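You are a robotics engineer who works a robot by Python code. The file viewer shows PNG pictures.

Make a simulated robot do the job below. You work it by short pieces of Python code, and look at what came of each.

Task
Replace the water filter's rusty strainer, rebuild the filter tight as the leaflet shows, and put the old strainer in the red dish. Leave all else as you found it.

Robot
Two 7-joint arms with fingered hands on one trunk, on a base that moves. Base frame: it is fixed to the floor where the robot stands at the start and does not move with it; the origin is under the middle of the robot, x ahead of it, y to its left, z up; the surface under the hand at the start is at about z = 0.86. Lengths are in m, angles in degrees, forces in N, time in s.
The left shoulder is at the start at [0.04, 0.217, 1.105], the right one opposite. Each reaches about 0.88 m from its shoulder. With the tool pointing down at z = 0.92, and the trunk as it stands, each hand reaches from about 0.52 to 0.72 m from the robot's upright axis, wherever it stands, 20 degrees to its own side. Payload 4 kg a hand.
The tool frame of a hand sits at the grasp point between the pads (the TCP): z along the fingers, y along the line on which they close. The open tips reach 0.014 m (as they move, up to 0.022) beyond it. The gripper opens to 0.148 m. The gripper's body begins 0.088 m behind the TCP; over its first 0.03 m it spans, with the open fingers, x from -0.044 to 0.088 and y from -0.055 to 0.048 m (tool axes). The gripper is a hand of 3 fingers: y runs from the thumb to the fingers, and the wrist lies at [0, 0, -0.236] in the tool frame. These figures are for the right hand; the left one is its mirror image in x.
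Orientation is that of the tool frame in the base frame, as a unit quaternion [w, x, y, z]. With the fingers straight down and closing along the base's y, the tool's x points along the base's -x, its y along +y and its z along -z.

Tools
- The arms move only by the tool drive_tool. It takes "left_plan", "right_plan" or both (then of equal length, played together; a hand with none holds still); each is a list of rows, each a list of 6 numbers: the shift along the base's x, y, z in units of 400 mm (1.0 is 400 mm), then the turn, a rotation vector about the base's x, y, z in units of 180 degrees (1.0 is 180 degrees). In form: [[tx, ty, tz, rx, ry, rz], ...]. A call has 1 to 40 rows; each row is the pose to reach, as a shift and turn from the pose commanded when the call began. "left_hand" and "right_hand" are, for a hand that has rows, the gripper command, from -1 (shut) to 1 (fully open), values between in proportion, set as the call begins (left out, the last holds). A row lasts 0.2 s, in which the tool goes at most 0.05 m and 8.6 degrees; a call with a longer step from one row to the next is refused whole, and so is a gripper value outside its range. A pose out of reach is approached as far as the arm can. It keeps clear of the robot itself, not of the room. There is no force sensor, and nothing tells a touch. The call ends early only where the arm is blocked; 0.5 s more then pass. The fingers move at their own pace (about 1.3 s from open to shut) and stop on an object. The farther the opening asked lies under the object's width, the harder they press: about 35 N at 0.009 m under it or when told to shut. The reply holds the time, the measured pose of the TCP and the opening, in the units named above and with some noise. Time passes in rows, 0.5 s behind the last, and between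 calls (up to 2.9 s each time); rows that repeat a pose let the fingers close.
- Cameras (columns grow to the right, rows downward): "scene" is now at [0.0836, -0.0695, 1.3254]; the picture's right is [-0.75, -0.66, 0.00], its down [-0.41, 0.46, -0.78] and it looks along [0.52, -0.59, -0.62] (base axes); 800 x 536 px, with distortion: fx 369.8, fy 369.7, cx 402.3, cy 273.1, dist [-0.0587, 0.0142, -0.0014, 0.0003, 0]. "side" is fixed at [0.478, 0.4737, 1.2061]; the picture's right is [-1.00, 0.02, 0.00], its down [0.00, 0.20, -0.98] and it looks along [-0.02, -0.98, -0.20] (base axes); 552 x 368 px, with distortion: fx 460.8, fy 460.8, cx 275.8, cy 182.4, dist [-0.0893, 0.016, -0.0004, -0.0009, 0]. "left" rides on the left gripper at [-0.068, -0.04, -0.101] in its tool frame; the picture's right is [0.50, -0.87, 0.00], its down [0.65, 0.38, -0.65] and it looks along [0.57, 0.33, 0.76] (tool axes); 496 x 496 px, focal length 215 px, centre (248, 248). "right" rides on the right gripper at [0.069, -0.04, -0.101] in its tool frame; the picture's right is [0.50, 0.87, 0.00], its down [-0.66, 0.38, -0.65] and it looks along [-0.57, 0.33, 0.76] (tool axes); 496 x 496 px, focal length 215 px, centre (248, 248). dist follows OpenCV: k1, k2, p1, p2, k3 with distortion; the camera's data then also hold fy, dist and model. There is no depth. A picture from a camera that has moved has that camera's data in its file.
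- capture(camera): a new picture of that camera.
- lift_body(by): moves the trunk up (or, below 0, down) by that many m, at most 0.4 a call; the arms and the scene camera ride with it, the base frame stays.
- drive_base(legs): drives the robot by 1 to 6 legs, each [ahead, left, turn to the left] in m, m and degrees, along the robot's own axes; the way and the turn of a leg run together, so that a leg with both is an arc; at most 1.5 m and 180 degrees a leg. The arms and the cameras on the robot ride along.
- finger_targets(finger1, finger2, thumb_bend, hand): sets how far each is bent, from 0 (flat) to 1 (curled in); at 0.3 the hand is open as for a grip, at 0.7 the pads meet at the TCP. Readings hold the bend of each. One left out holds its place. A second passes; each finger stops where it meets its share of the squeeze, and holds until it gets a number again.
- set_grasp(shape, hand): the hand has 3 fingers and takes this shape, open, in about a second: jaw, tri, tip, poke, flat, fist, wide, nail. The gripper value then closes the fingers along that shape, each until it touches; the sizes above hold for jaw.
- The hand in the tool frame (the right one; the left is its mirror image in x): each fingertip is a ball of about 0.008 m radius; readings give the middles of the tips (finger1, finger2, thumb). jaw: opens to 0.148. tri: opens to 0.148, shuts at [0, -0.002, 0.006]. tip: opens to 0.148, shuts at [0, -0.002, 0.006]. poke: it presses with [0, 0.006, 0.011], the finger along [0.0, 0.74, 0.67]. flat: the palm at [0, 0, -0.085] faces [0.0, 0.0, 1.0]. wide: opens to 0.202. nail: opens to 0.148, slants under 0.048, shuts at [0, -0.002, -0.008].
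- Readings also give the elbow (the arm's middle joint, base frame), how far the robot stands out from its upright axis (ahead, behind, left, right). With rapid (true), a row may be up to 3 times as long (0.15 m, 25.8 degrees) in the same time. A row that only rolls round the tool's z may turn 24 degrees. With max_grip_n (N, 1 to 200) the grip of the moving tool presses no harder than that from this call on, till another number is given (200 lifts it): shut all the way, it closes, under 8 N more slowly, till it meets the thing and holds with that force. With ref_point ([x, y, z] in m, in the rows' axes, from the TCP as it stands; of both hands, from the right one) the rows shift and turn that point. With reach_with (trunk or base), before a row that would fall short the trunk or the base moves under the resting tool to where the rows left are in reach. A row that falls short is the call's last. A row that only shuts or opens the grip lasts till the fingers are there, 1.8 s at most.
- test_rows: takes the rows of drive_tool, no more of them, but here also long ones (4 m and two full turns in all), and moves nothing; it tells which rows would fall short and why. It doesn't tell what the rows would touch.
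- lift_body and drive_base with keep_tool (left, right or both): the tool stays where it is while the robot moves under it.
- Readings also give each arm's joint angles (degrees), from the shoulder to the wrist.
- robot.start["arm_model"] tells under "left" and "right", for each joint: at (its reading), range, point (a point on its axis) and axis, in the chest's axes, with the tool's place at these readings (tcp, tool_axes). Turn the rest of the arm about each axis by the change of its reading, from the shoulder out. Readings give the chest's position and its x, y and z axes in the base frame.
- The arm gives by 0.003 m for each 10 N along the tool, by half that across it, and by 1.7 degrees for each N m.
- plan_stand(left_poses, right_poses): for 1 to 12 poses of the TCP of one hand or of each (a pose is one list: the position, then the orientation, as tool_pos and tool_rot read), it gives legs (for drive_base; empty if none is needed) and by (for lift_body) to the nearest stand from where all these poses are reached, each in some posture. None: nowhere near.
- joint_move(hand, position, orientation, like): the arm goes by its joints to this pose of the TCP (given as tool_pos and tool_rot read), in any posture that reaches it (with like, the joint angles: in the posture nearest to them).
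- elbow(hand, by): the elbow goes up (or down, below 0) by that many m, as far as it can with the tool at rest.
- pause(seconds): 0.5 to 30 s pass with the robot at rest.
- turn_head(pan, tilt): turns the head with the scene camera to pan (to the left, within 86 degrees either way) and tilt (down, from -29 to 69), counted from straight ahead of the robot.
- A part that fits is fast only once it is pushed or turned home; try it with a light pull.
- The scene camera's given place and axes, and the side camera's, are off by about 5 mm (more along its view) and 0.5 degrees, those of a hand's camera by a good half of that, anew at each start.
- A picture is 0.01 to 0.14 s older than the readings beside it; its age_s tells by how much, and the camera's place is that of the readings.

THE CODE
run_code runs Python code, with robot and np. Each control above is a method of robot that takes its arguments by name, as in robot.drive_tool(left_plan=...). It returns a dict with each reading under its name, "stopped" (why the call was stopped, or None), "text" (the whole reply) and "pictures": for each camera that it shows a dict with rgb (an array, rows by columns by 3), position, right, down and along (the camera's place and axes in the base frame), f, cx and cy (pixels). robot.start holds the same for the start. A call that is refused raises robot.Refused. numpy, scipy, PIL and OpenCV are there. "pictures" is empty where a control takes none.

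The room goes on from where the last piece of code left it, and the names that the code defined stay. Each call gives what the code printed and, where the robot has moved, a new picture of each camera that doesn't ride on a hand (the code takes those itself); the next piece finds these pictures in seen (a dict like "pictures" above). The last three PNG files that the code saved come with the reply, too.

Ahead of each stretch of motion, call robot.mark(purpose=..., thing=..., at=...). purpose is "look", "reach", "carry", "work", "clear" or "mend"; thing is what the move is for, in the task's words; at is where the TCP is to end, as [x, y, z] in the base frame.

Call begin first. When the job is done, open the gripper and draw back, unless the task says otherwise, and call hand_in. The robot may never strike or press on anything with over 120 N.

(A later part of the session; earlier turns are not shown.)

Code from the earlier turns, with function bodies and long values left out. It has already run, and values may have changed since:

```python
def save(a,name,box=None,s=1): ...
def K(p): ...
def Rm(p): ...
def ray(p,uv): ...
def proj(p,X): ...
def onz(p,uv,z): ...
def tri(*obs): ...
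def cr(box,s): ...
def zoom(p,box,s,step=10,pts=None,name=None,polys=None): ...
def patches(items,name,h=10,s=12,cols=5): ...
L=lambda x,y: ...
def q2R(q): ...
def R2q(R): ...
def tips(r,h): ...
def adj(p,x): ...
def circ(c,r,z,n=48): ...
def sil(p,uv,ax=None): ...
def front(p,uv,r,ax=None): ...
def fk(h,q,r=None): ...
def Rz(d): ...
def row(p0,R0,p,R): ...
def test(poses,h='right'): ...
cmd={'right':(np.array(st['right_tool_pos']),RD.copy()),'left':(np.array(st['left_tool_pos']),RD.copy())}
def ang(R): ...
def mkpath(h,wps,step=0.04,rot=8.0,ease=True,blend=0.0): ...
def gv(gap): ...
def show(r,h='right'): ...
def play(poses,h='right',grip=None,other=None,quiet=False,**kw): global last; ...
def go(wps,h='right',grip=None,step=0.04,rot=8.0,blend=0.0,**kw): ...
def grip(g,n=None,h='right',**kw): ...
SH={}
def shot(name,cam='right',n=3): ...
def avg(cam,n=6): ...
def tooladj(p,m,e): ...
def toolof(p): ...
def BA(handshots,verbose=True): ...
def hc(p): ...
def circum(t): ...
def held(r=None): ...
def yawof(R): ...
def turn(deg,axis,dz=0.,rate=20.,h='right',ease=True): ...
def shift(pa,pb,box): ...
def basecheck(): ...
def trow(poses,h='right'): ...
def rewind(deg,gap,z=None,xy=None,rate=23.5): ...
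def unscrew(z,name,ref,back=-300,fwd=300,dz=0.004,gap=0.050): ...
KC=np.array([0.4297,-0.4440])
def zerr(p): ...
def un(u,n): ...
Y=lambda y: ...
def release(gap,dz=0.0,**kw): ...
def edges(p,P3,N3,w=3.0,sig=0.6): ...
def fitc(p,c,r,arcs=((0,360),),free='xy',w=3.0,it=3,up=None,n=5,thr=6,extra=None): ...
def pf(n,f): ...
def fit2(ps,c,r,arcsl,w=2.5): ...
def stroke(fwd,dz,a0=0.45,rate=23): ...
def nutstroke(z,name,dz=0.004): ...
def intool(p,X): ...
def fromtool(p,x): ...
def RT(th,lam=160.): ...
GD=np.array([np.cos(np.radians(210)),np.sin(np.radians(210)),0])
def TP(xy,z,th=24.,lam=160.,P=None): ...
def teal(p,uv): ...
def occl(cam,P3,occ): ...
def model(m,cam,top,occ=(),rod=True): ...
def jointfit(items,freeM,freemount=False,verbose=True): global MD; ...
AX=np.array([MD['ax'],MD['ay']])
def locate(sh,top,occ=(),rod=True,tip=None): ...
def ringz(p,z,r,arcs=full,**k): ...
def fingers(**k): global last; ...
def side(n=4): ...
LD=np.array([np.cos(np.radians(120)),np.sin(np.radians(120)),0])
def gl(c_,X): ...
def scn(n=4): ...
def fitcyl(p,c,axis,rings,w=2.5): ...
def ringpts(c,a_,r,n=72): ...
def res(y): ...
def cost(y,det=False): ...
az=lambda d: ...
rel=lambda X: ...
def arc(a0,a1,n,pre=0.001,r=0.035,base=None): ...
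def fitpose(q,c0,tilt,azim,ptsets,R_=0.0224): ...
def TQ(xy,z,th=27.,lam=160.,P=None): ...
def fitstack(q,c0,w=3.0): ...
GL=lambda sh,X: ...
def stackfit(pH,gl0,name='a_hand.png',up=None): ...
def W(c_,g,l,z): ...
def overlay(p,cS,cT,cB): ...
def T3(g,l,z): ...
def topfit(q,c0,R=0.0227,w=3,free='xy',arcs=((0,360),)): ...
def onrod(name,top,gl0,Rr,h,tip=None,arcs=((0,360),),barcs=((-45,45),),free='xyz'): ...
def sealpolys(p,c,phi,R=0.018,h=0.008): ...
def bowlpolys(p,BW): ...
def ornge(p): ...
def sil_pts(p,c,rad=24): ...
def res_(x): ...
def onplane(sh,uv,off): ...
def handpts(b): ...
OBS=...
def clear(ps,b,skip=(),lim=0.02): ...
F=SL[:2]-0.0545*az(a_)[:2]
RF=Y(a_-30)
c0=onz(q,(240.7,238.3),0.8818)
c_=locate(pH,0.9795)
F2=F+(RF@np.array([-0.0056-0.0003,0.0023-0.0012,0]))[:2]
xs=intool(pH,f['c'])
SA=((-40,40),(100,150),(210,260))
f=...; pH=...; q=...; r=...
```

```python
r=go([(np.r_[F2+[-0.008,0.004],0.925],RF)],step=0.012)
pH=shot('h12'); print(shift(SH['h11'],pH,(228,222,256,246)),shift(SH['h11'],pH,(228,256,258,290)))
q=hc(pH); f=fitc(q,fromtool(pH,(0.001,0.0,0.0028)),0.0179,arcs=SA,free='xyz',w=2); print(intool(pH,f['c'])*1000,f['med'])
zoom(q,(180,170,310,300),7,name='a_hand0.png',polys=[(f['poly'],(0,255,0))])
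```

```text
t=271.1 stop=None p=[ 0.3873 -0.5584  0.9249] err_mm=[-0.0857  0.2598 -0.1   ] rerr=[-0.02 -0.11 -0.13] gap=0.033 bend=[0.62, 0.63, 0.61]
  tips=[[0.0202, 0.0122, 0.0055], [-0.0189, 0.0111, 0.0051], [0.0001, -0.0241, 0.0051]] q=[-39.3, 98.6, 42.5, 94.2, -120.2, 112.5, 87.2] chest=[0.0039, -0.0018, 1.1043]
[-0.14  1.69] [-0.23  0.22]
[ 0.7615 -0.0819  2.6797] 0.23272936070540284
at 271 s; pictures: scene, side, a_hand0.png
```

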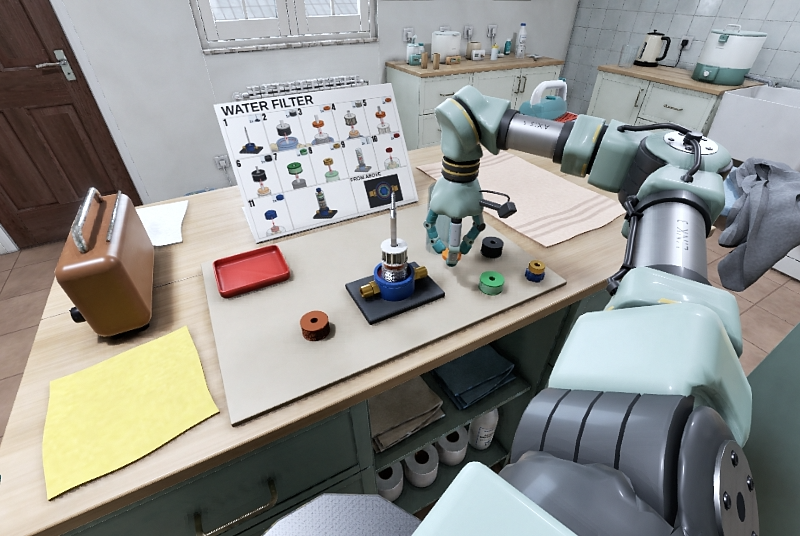

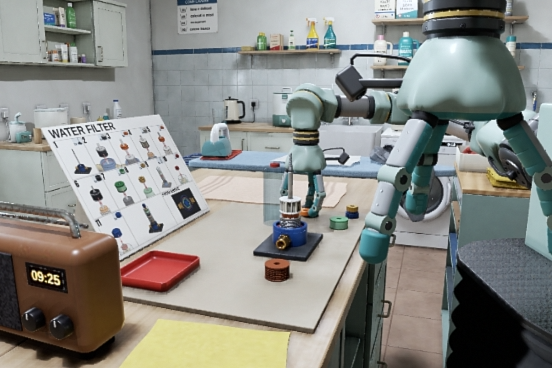

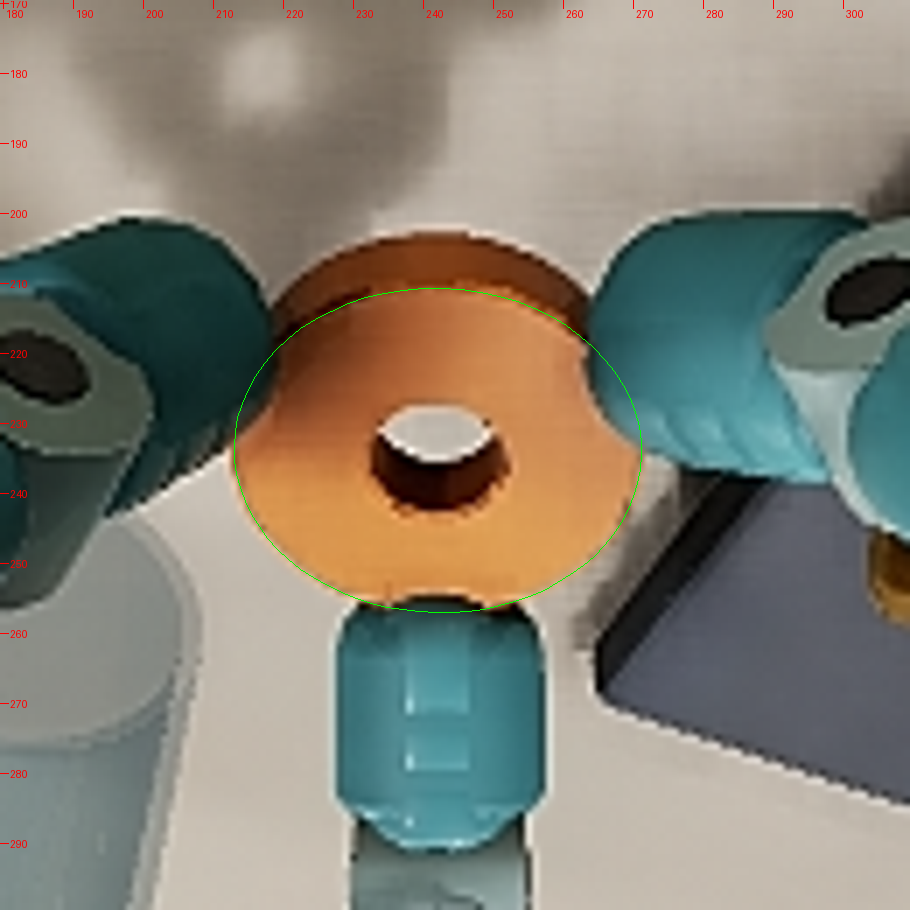

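```python
RV=Y(10); PV=np.array([0.0005,0.0001,0]); XY=AX+np.array([0.0014,-0.0013])
VP=lambda xy,z,R=None,P=None:(np.r_[xy,z]-(RV if R is None else R)@(PV if P is None else P),RV if R is None else R)
ps=mkpath('right',[(np.array([0.382,-0.548,1.02]),Y(-16)),(np.array([0.395,-0.51,1.099]),Y(-2)),VP(XY,1.094)],step=0.03,blend=1.2)
print(len(ps),clear(ps[:-3],(0.62,)*3,skip=('seal',)),trow(ps)[:40])
r=play(ps)
def T_(x,y,z): return (np.array([x,y,0])@GD,np.array([x,y,0])@LD,z)
c_,cT,cB=onrod('h13',0.9795,T_(0.7,0,2.7),0.0179,0.008,arcs=SA,barcs=((-40,40),))
```

```text
11 {} every row is in reach
right fingertips a
t=273.7 stop=None p=[ 0.4302 -0.4425  1.0957] err_mm=[0.1446 0.9074 1.7   ] rerr=[ 0.11  0.01 -0.02] gap=0.0329 bend=[0.62, 0.63, 0.61]
  tips=[[0.0198, 0.0109, 0.0065], [-0.0189, 0.0111, 0.0051], [0.0001, -0.0241, 0.0051]] q=[-33.5, 119.6, 50.9, 90.1, -110.8, 128.0, 57.5] chest=[0.0043, -0.0015, 1.1046]
zerr 2.0
   n 137 med 0.11 d [ 0.5 -0.1 -0.3] [-0.02 -0.05 -0.05] true-cmd [-0.6  1.4  1.9] tip None
top [   1.1599    0.0019 1092.1057] 0.18 hole [   1.2991   -0.2962 1092.1057] bottom [   0.6944   -0.4031 1084.1057] 0.07 in tool [ 0.  -0.3  3.8]
at 274 s; pictures: scene, side, a_hand.png, a_side.png, a_scene.png
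```

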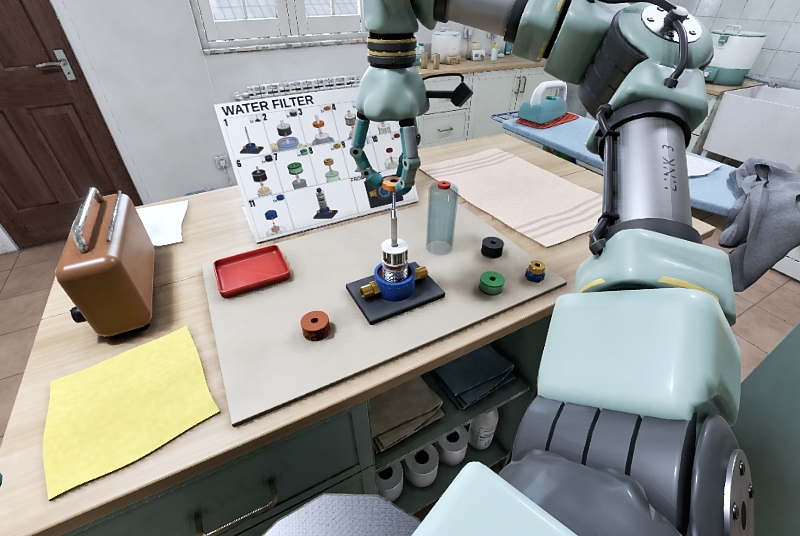

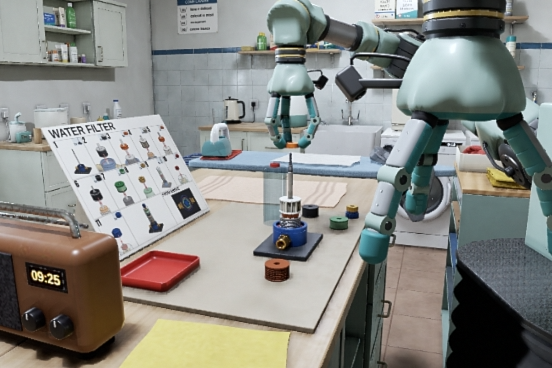

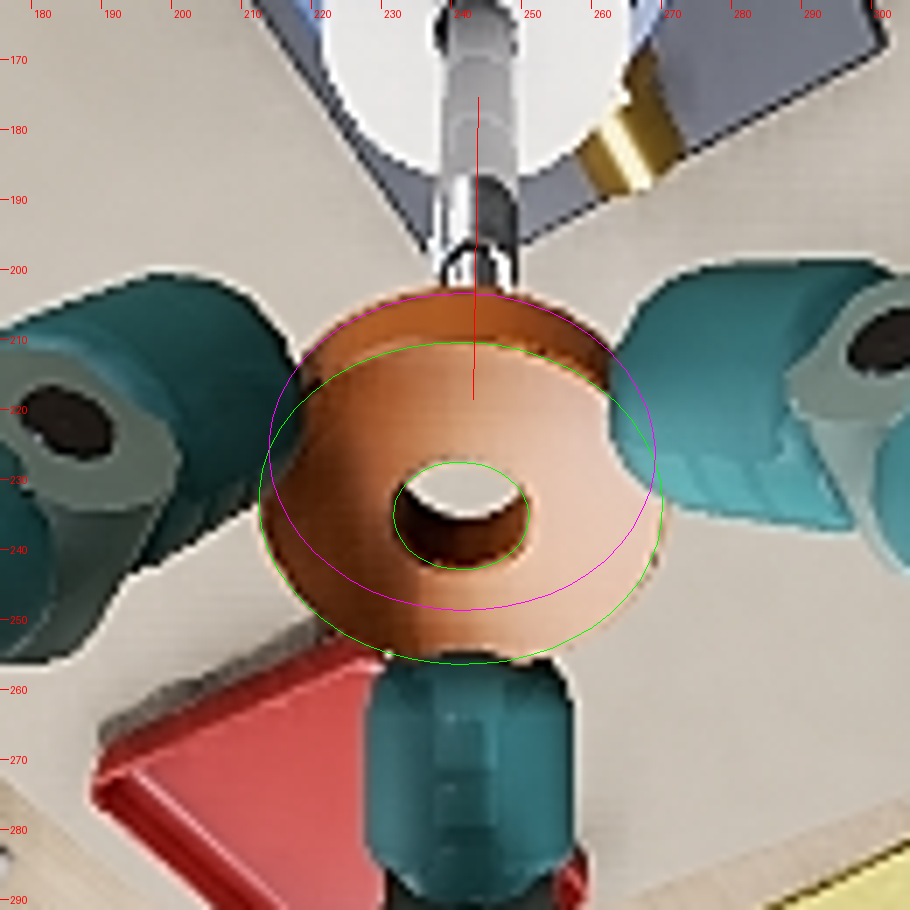

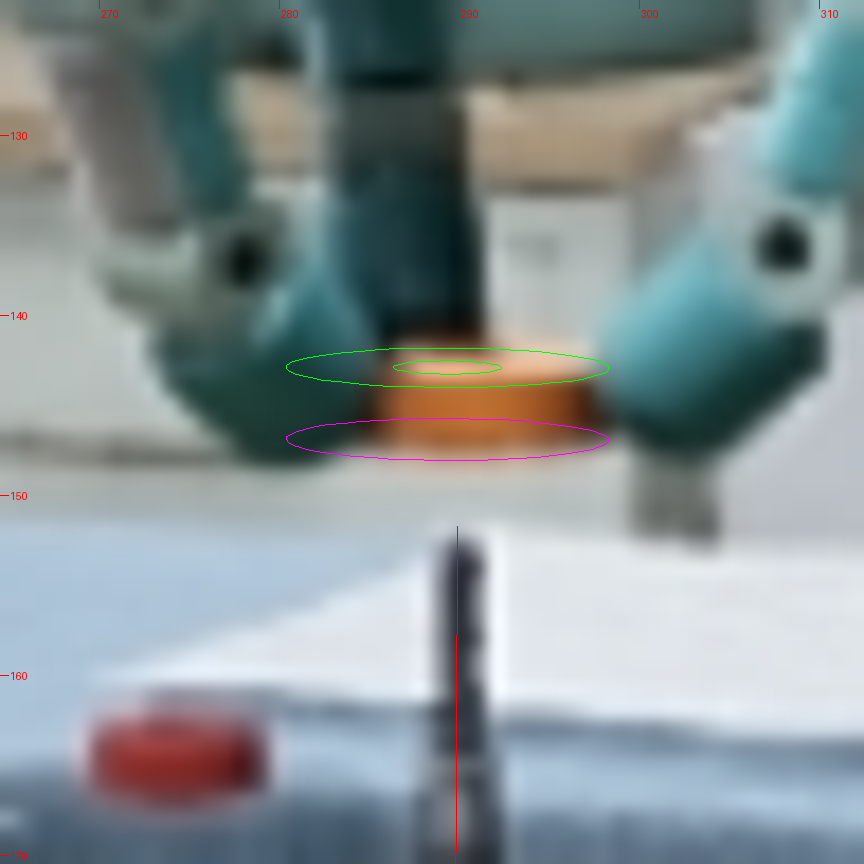

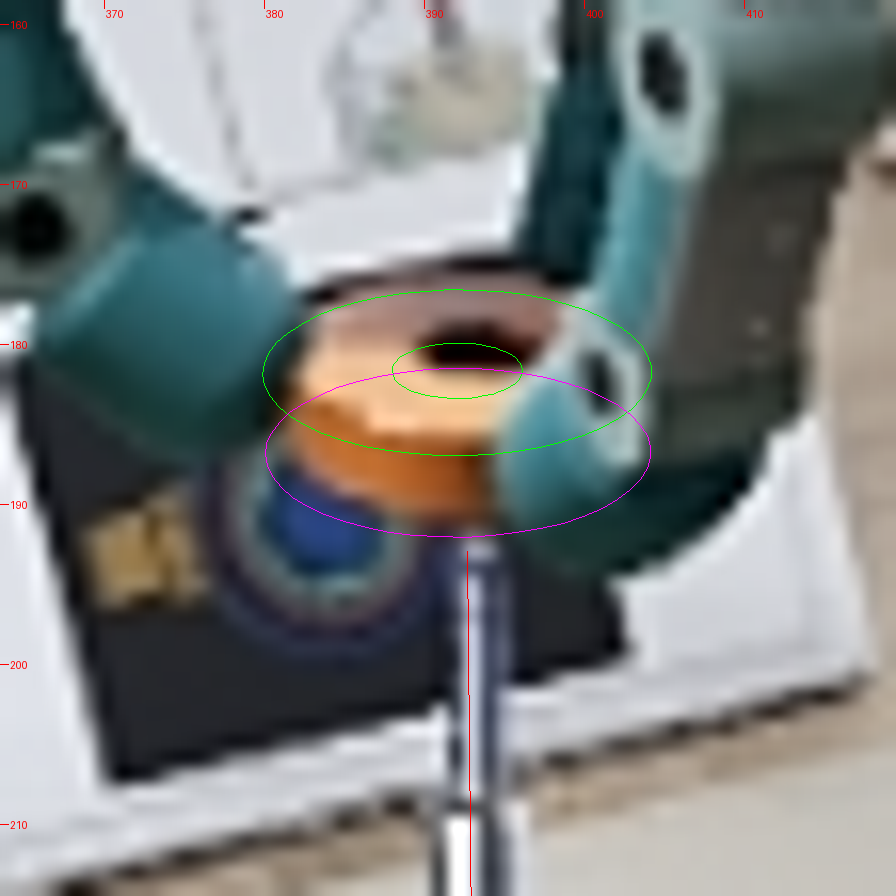

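```python
XY=XY+np.array([-0.0011,0.0003])
r=go([VP(XY,1.089)+(0.005,),VP(XY,1.062)+(0.011,),VP(XY,1.0475)+(0.006,)])
c_,cT,cB=onrod('h14',0.9795,T_(0.7,0,2.7),0.0179,0.008,arcs=((-40,40),(100,145),(215,260)),barcs=((-40,40),),free='xy')
```

```text
t=275.6 stop=None p=[ 0.4277 -0.4437  1.048 ] err_mm=[-1.2554 -0.5926  0.5   ] rerr=[ 0.12 -0.1  -0.02] gap=0.0329 bend=[0.62, 0.63, 0.61]
  tips=[[0.0198, 0.0109, 0.0065], [-0.0189, 0.0111, 0.0051], [0.0001, -0.0241, 0.0051]] q=[-38.8, 115.4, 53.4, 95.8, -111.6, 122.5, 63.7] chest=[0.0043, -0.0016, 1.1039]
zerr 1.0
   n 112 med 0.13 d [ 0.4  0.1 -0.7] [-0.07 -0.06  0.02] true-cmd [-0.6  1.8  0.9] tip None
top [  -0.4992   -0.0389 1045.67  ] 0.18 hole [  -0.8033    0.1762 1045.67  ] bottom [  -0.9027   -0.196  1037.67  ] 0.11 in tool [-0.5 -0.9  2.7]
at 276 s; pictures: scene, side, a_hand.png, a_side.png, a_scene.png
```

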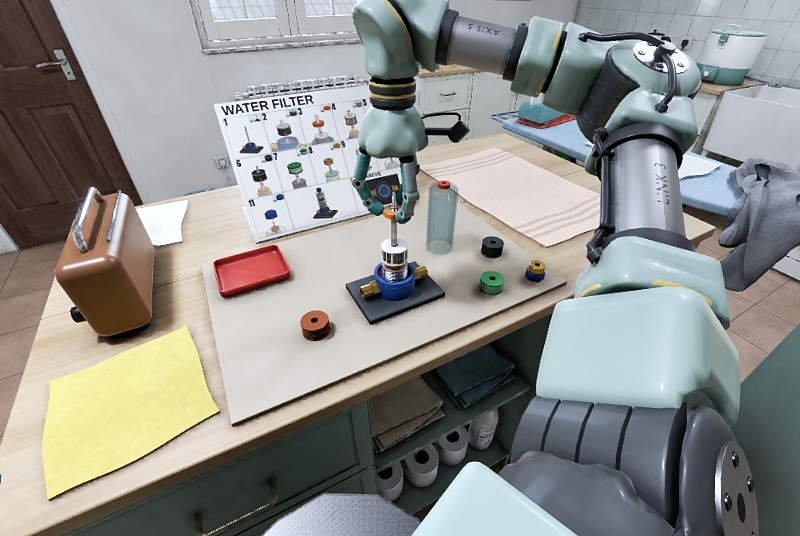

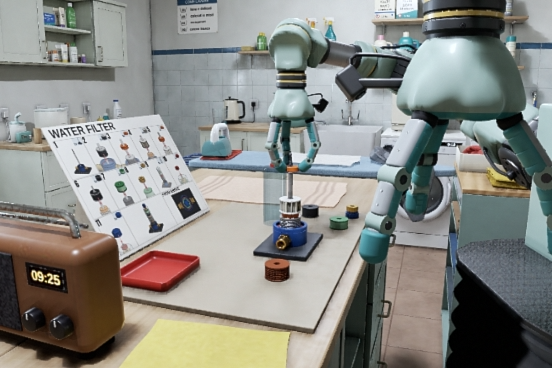

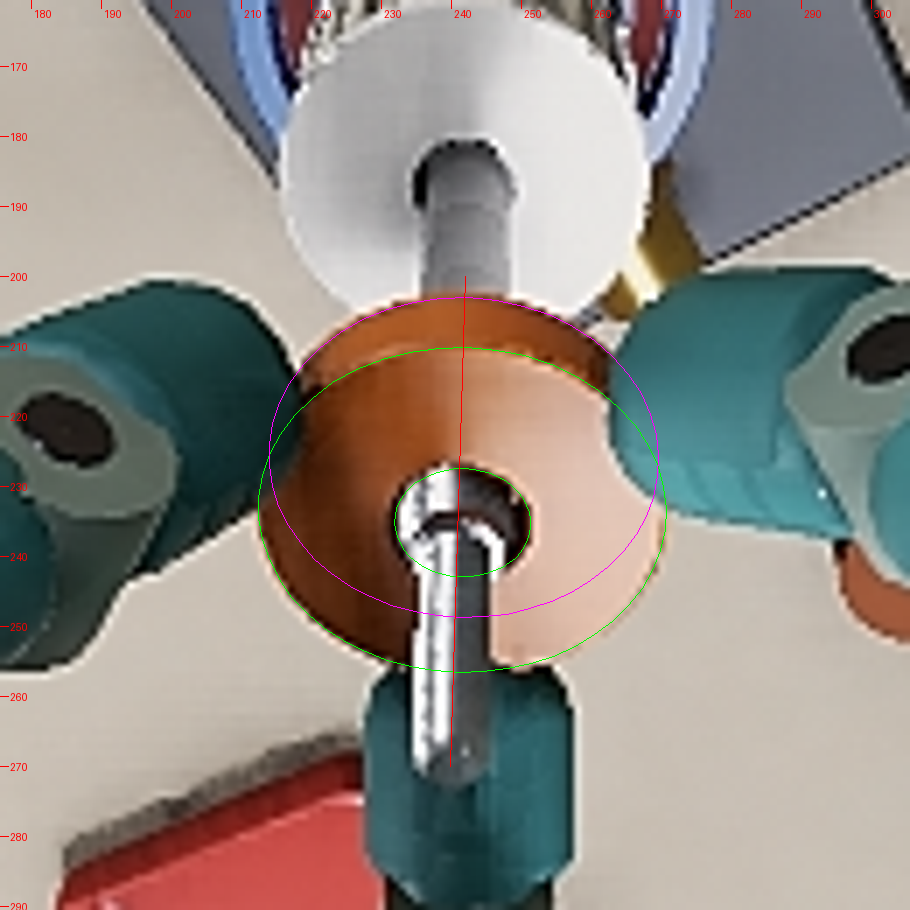

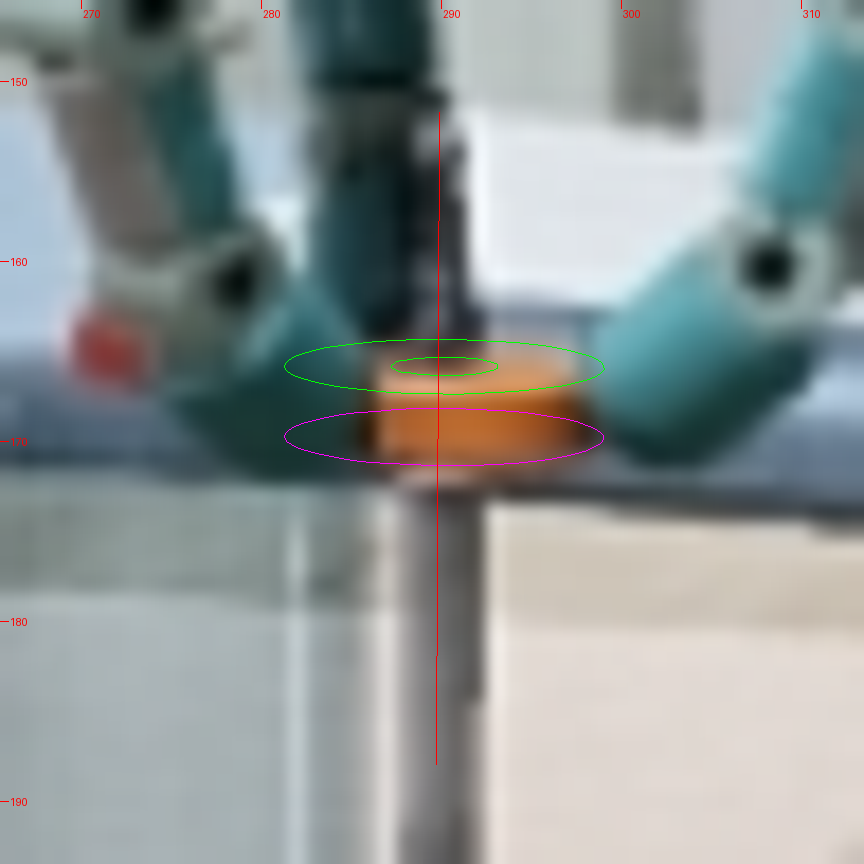

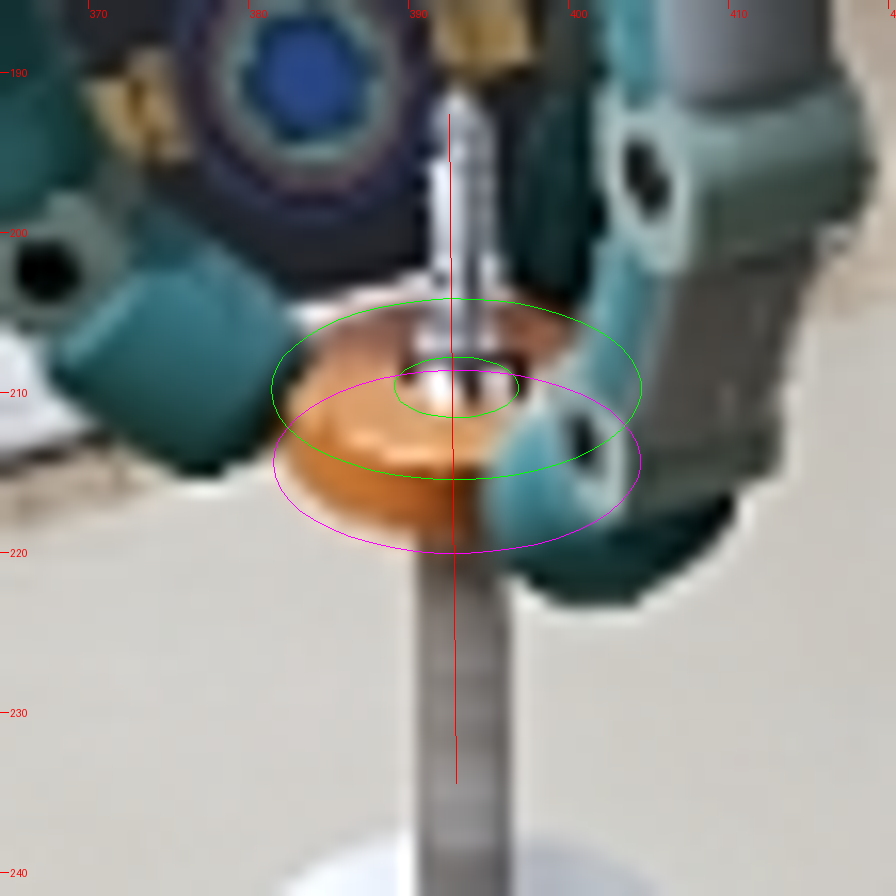

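```python
XY=XY+np.array([0.0005,0.0])
r=play([VP(XY,z) for z in (1.047,1.0445,1.041,1.038)])
pH=shot('h15',n=1); e=zerr(pH); sft=shift(SH['h14'],pH,(222,200,260,214)); print(e,sft)
if e<2.5 and abs(sft[1])<1.2:
    r=go([VP(XY,0.998)+(0.011,),VP(XY,0.9905)+(0.005,)])
pH=shot('h16'); print(zerr(pH),shift(SH['h14'],pH,(222,200,260,214)))
pD=side(); zoom(pH,(170,160,320,330),6,name='a_hand.png');zoom(pD,(260,135,325,225),11,name='a_side.png')
```

```text
t=276.8 stop=None p=[ 0.4279 -0.4434  1.0375] err_mm=[-1.5554 -0.2926 -0.5   ] rerr=[ 0.11  0.01 -0.02] gap=0.033 bend=[0.62, 0.62, 0.61]
  tips=[[0.0205, 0.011, 0.006], [-0.0198, 0.0113, 0.006], [0.0001, -0.0241, 0.0051]] q=[-39.7, 114.7, 53.4, 96.7, -111.5, 121.2, 64.8] chest=[0.0043, -0.0015, 1.1039]
0.19901476590145073 [-1.36  0.83]
t=278.6 stop=None p=[ 0.4278 -0.4426  0.9922] err_mm=[-1.6554  0.5074  1.7   ] rerr=[ 0.11  0.01 -0.02] gap=0.0336 bend=[0.62, 0.63, 0.6]
  tips=[[0.0205, 0.011, 0.006], [-0.0194, 0.011, 0.0046], [0.0001, -0.0241, 0.0051]] q=[-44.5, 112.2, 53.1, 100.5, -111.0, 113.8, 70.4] chest=[0.0042, -0.0016, 1.1039]
1.18588330530367 fail
at 279 s; pictures: scene, side, a_hand.png, a_side.png
```

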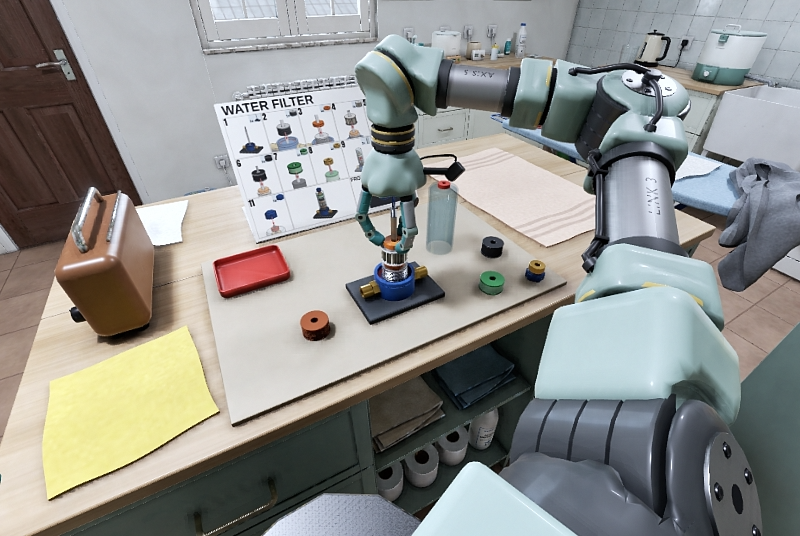

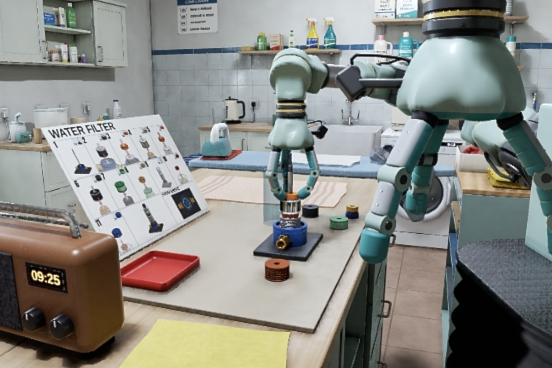

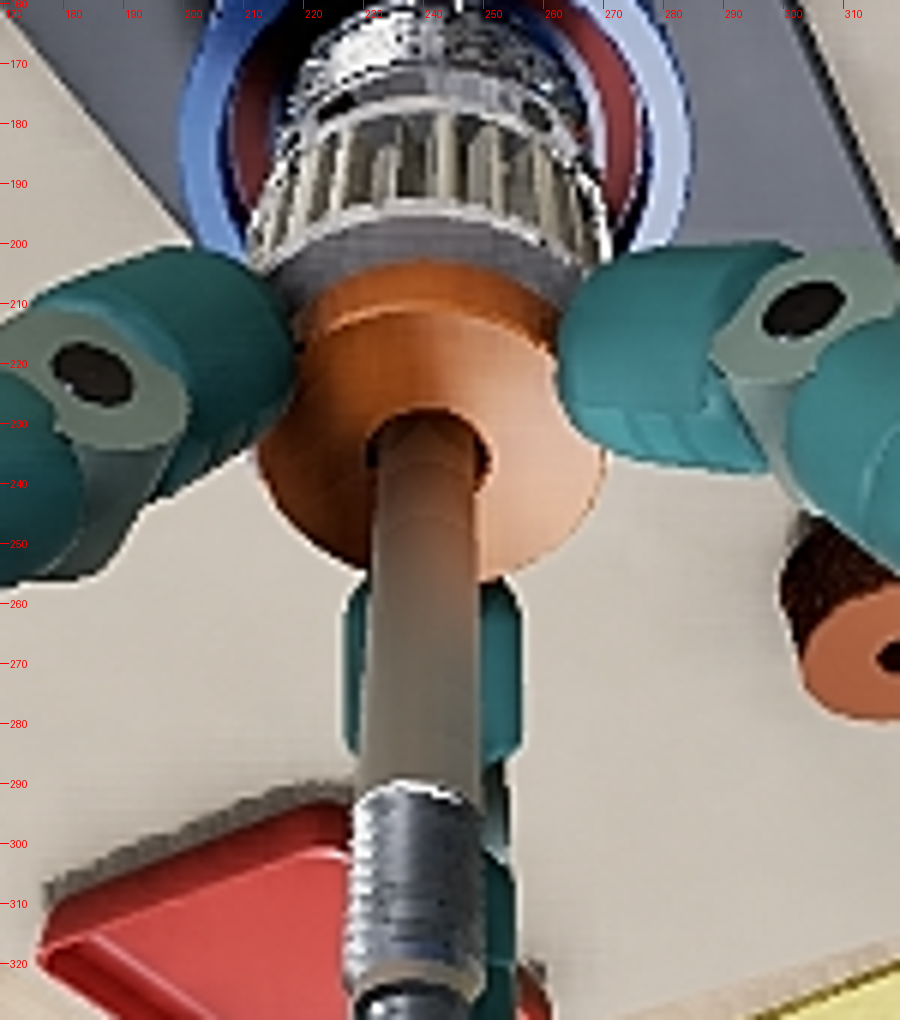

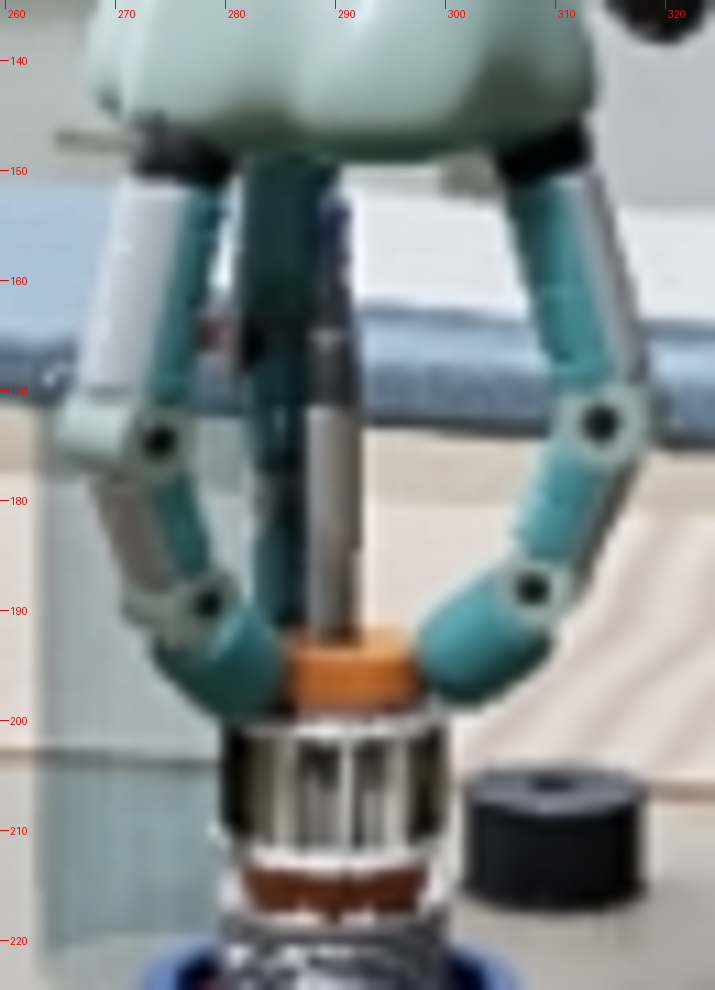

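```python
robot.mark(purpose='clear',thing='second seal',at=[0.37,-0.43,1.02])
r=release(0.064,dz=0.001)
pS=scn(); fc=fitc(pS,(0.362,-0.676,0.8995),0.0226,arcs=((80,280),),free='xy',w=2.5); print(fc['c'],fc['med'])
CB=np.array([0.3625,-0.677]); R1=Y(35)
ps=mkpath('right',[(np.r_[XY+az(160)[:2]*0.003,1.015],RV,0.018),(np.r_[XY+az(165)[:2]*0.06,1.025],RV),(np.array([0.34,-0.49,1.01]),Y(20)),(np.array([0.345,-0.62,0.96]),Y(35)),(np.r_[CB,0.925],R1)],step=0.035,blend=0.7)
OBS['stack']=(AX,0.023,0.92,0.98); OBS.pop('seal')
print(len(ps),clear(ps,(0.52,)*3),trow(ps+[(np.r_[CB,0.89],R1)])[:40])
robot.mark(purpose='reach',thing='carbon block',at=[*CB,0.89])
r=play(ps)
pH=shot('cb1'); q=hc(pH); pS,pD=scn(),side()
f,fh=topfit(q,np.r_[CB+[-0.0015,0.001],0.8995],0.0226,w=5); f,fh=topfit(q,f['c'],0.0226,w=2,free='xyz'); print(f['c'],fh['c'],f['med'],intool(pH,f['c'])*1000)
zoom(q,(170,130,320,270),6,name='a_hand.png',polys=[(f['poly'],(255,0,0)),(fh['poly'],(255,0,0)),(proj(q,circ(f['c'],0.0226,f['c'][2]-0.026)),(0,255,0))])
zoom(pD,(262,175,322,245),13,name='a_side.png',polys=[(proj(pD,circ(AX,0.0227,0.9795)),(255,255,0)),(proj(pD,circ(AX,0.0178,0.9875)),(0,255,0))])
```

```text
[ 0.3625 -0.6751  0.8995] 0.12592514748133482
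13 {'rod': (np.float64(15.0), 0, 'palm'), 'stack': (np.float64(13.2), 0, 'f1'), 'carbon': (np.float64(18.8), 12, 'f2')} every row is in reach
right fingertips a
t=282.7 stop=None p=[ 0.3614 -0.6767  0.9249] err_mm=[-1.1  0.3 -0.1] rerr=[ 0.04  0.25 -0.2 ] gap=0.0629 bend=[0.53, 0.53, 0.53]
  tips=[[0.0344, 0.0199, 0.007], [-0.0336, 0.0199, 0.0059], [-0.0003, -0.0397, 0.0059]] q=[-32.4, 97.9, 33.7, 70.8, -121.6, 114.0, 2.8] chest=[0.0026, -0.0017, 1.1011]
[ 0.3625 -0.6732  0.899 ] [ 0.3629 -0.6733  0.899 ] 0.2571524221228879 [-2.6859 -0.5737 26.6912]
at 283 s; pictures: scene, side, a_hand.png, a_side.png
```

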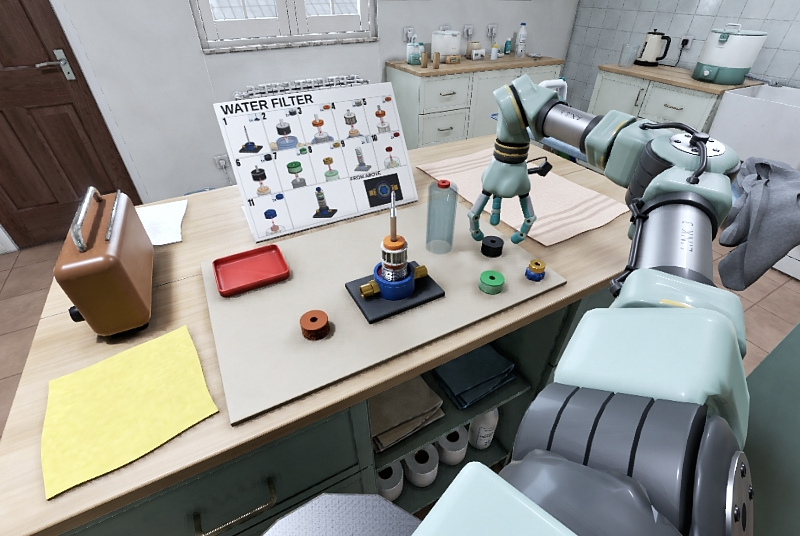

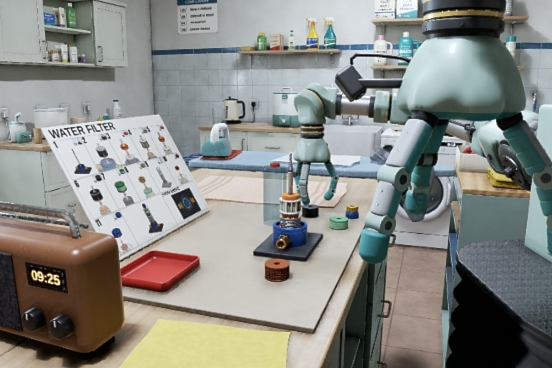

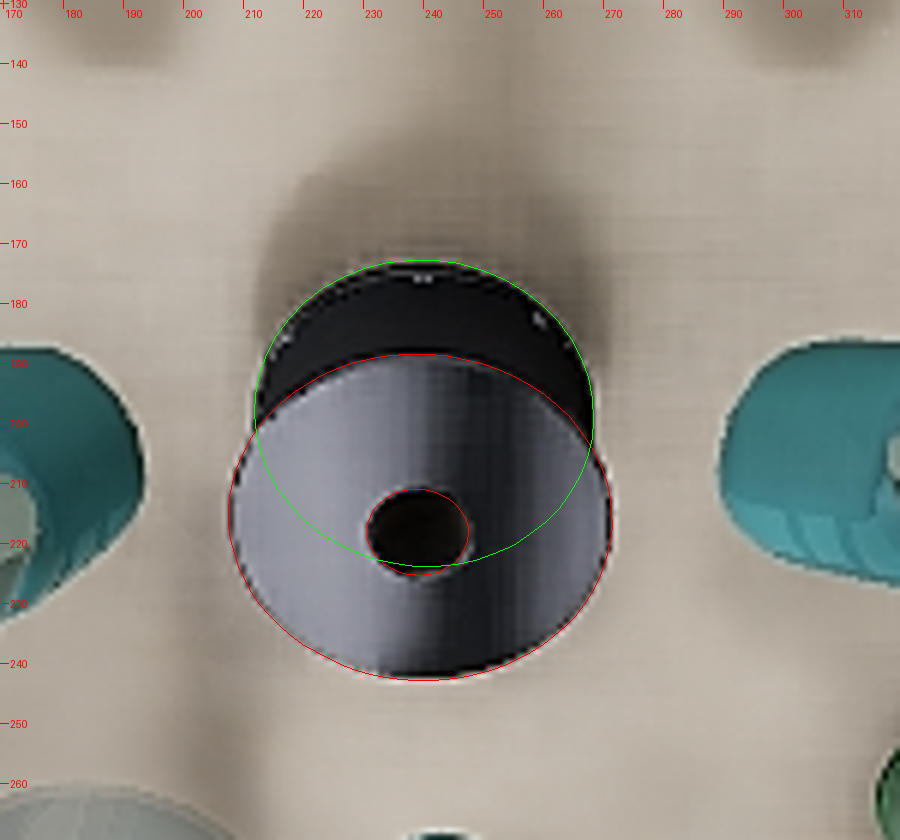

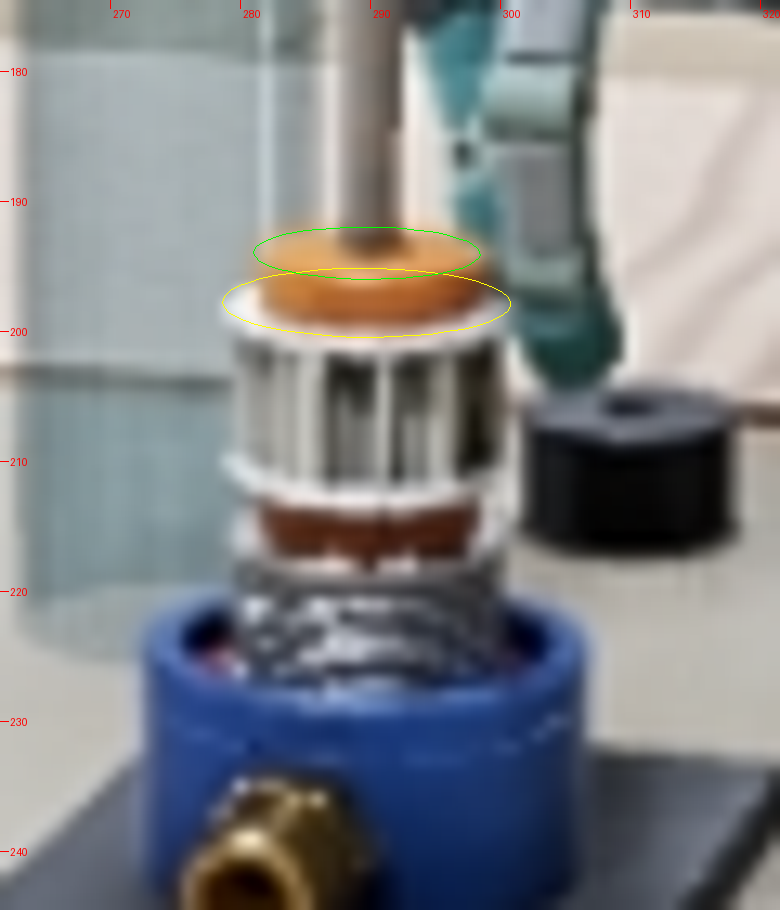

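```python
p_,R_=cmd['right']; p1=p_+R_@np.array([-0.0028-0.0003,-0.0007-0.0008,0.0267+0.0085])
r=go([(np.r_[p1[:2],0.914],R_),(p1,R_)],step=0.012,blend=0.4)
r=grip(-1,n=12)
pH=shot('cb2',n=2); q=hc(pH)
CA=((-40,40),(95,150),(210,265))
f,fh=topfit(q,fromtool(pH,(0.0003,0.001,-0.0085)),0.0226,w=3,free='xyz',arcs=CA); xc=intool(pH,(f['c']+fh['c'])/2); print(xc*1000,f['med'])
zoom(q,(170,160,320,300),6,name='a_hand0.png',polys=[(f['poly'],(255,0,0)),(fh['poly'],(255,0,0)),(proj(q,circ(f['c'],0.0226,f['c'][2]-0.026)),(0,255,0))])
if 0.036<r['right_finger_gap']<0.046:
    PV=np.r_[xc[:2],0]; XY=AX+np.array([0.0006,-0.0016]); RV=Y(10)
    ps=mkpath('right',[(p1+[0,0,0.012],R_,0.012),(np.array([0.35,-0.655,1.02]),Y(30)),(np.array([0.375,-0.53,1.106]),Y(18)),VP(XY,1.100)],step=0.036,blend=1.0)
    print(len(ps),clear(ps[:-3],(0.6,)*3,skip=('carbon',)),trow(ps)[:40])
    robot.mark(purpose='carry',thing='carbon block',at=[*KC,1.004])
    r=play(ps)
    c_,cT,cB=onrod('cb3',0.9875,T_(*xc*1000),0.0226,0.026,arcs=CA,barcs=((-35,35),))
```

```text
t=284.1 stop=None p=[ 0.3648 -0.6758  0.89  ] err_mm=[-1.0997  0.6506  0.2   ] rerr=[-0.03  0.11 -0.2 ] gap=0.0629 bend=[0.53, 0.53, 0.53]
  tips=[[0.0344, 0.0199, 0.007], [-0.0336, 0.0199, 0.0059], [-0.0003, -0.0397, 0.0059]] q=[-38.1, 97.4, 33.7, 71.5, -116.7, 105.8, 7.3] chest=[0.0025, -0.0017, 1.1011]
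t=285.8 stop=None p=[ 0.3647 -0.6758  0.8901] err_mm=[-1.1997  0.6506  0.3   ] rerr=[-0.03  0.11 -0.2 ] gap=0.039 bend=[0.59, 0.59, 0.61]
  tips=[[0.0259, 0.0145, 0.0047], [-0.0235, 0.0133, 0.0048], [0.0005, -0.0239, 0.0056]] q=[-38.0, 97.4, 33.7, 71.5, -116.7, 105.9, 7.3] chest=[0.0025, -0.0017, 1.1011]
[ 0.3203  2.812  -9.4476] 0.1399951076326884
13 {'mat': (np.float64(7.3), 0, 'f1')} every row is in reach
right fingertips a
t=289.0 stop=None p=[ 0.4274 -0.4455  1.0984] err_mm=[-2.1494  0.9094 -1.6   ] rerr=[ 0.24 -0.09 -0.24] gap=0.0386 bend=[0.59, 0.59, 0.61]
  tips=[[0.0241, 0.0155, 0.0056], [-0.0256, 0.0137, 0.0051], [0.0005, -0.0239, 0.0056]] q=[-38.0, 117.7, 59.4, 89.5, -118.4, 135.5, 53.7] chest=[0.0047, -0.0017, 1.1044]
zerr -0.5
   n 102 med 0.13 d [-0.4  0.4 -0.4] [0.02 0.02 0.02] true-cmd [-2.2  2.   0.2] tip None
top [  -1.5197    0.4802 1109.6863] 0.15 hole [  -1.0927    0.3964 1109.6863] bottom [  -0.9966    0.6746 1083.6863] 0.1 in tool [-1.4  2.4 -9.5]
at 289 s; pictures: scene, side, a_hand.png, a_side.png, a_scene.png
```

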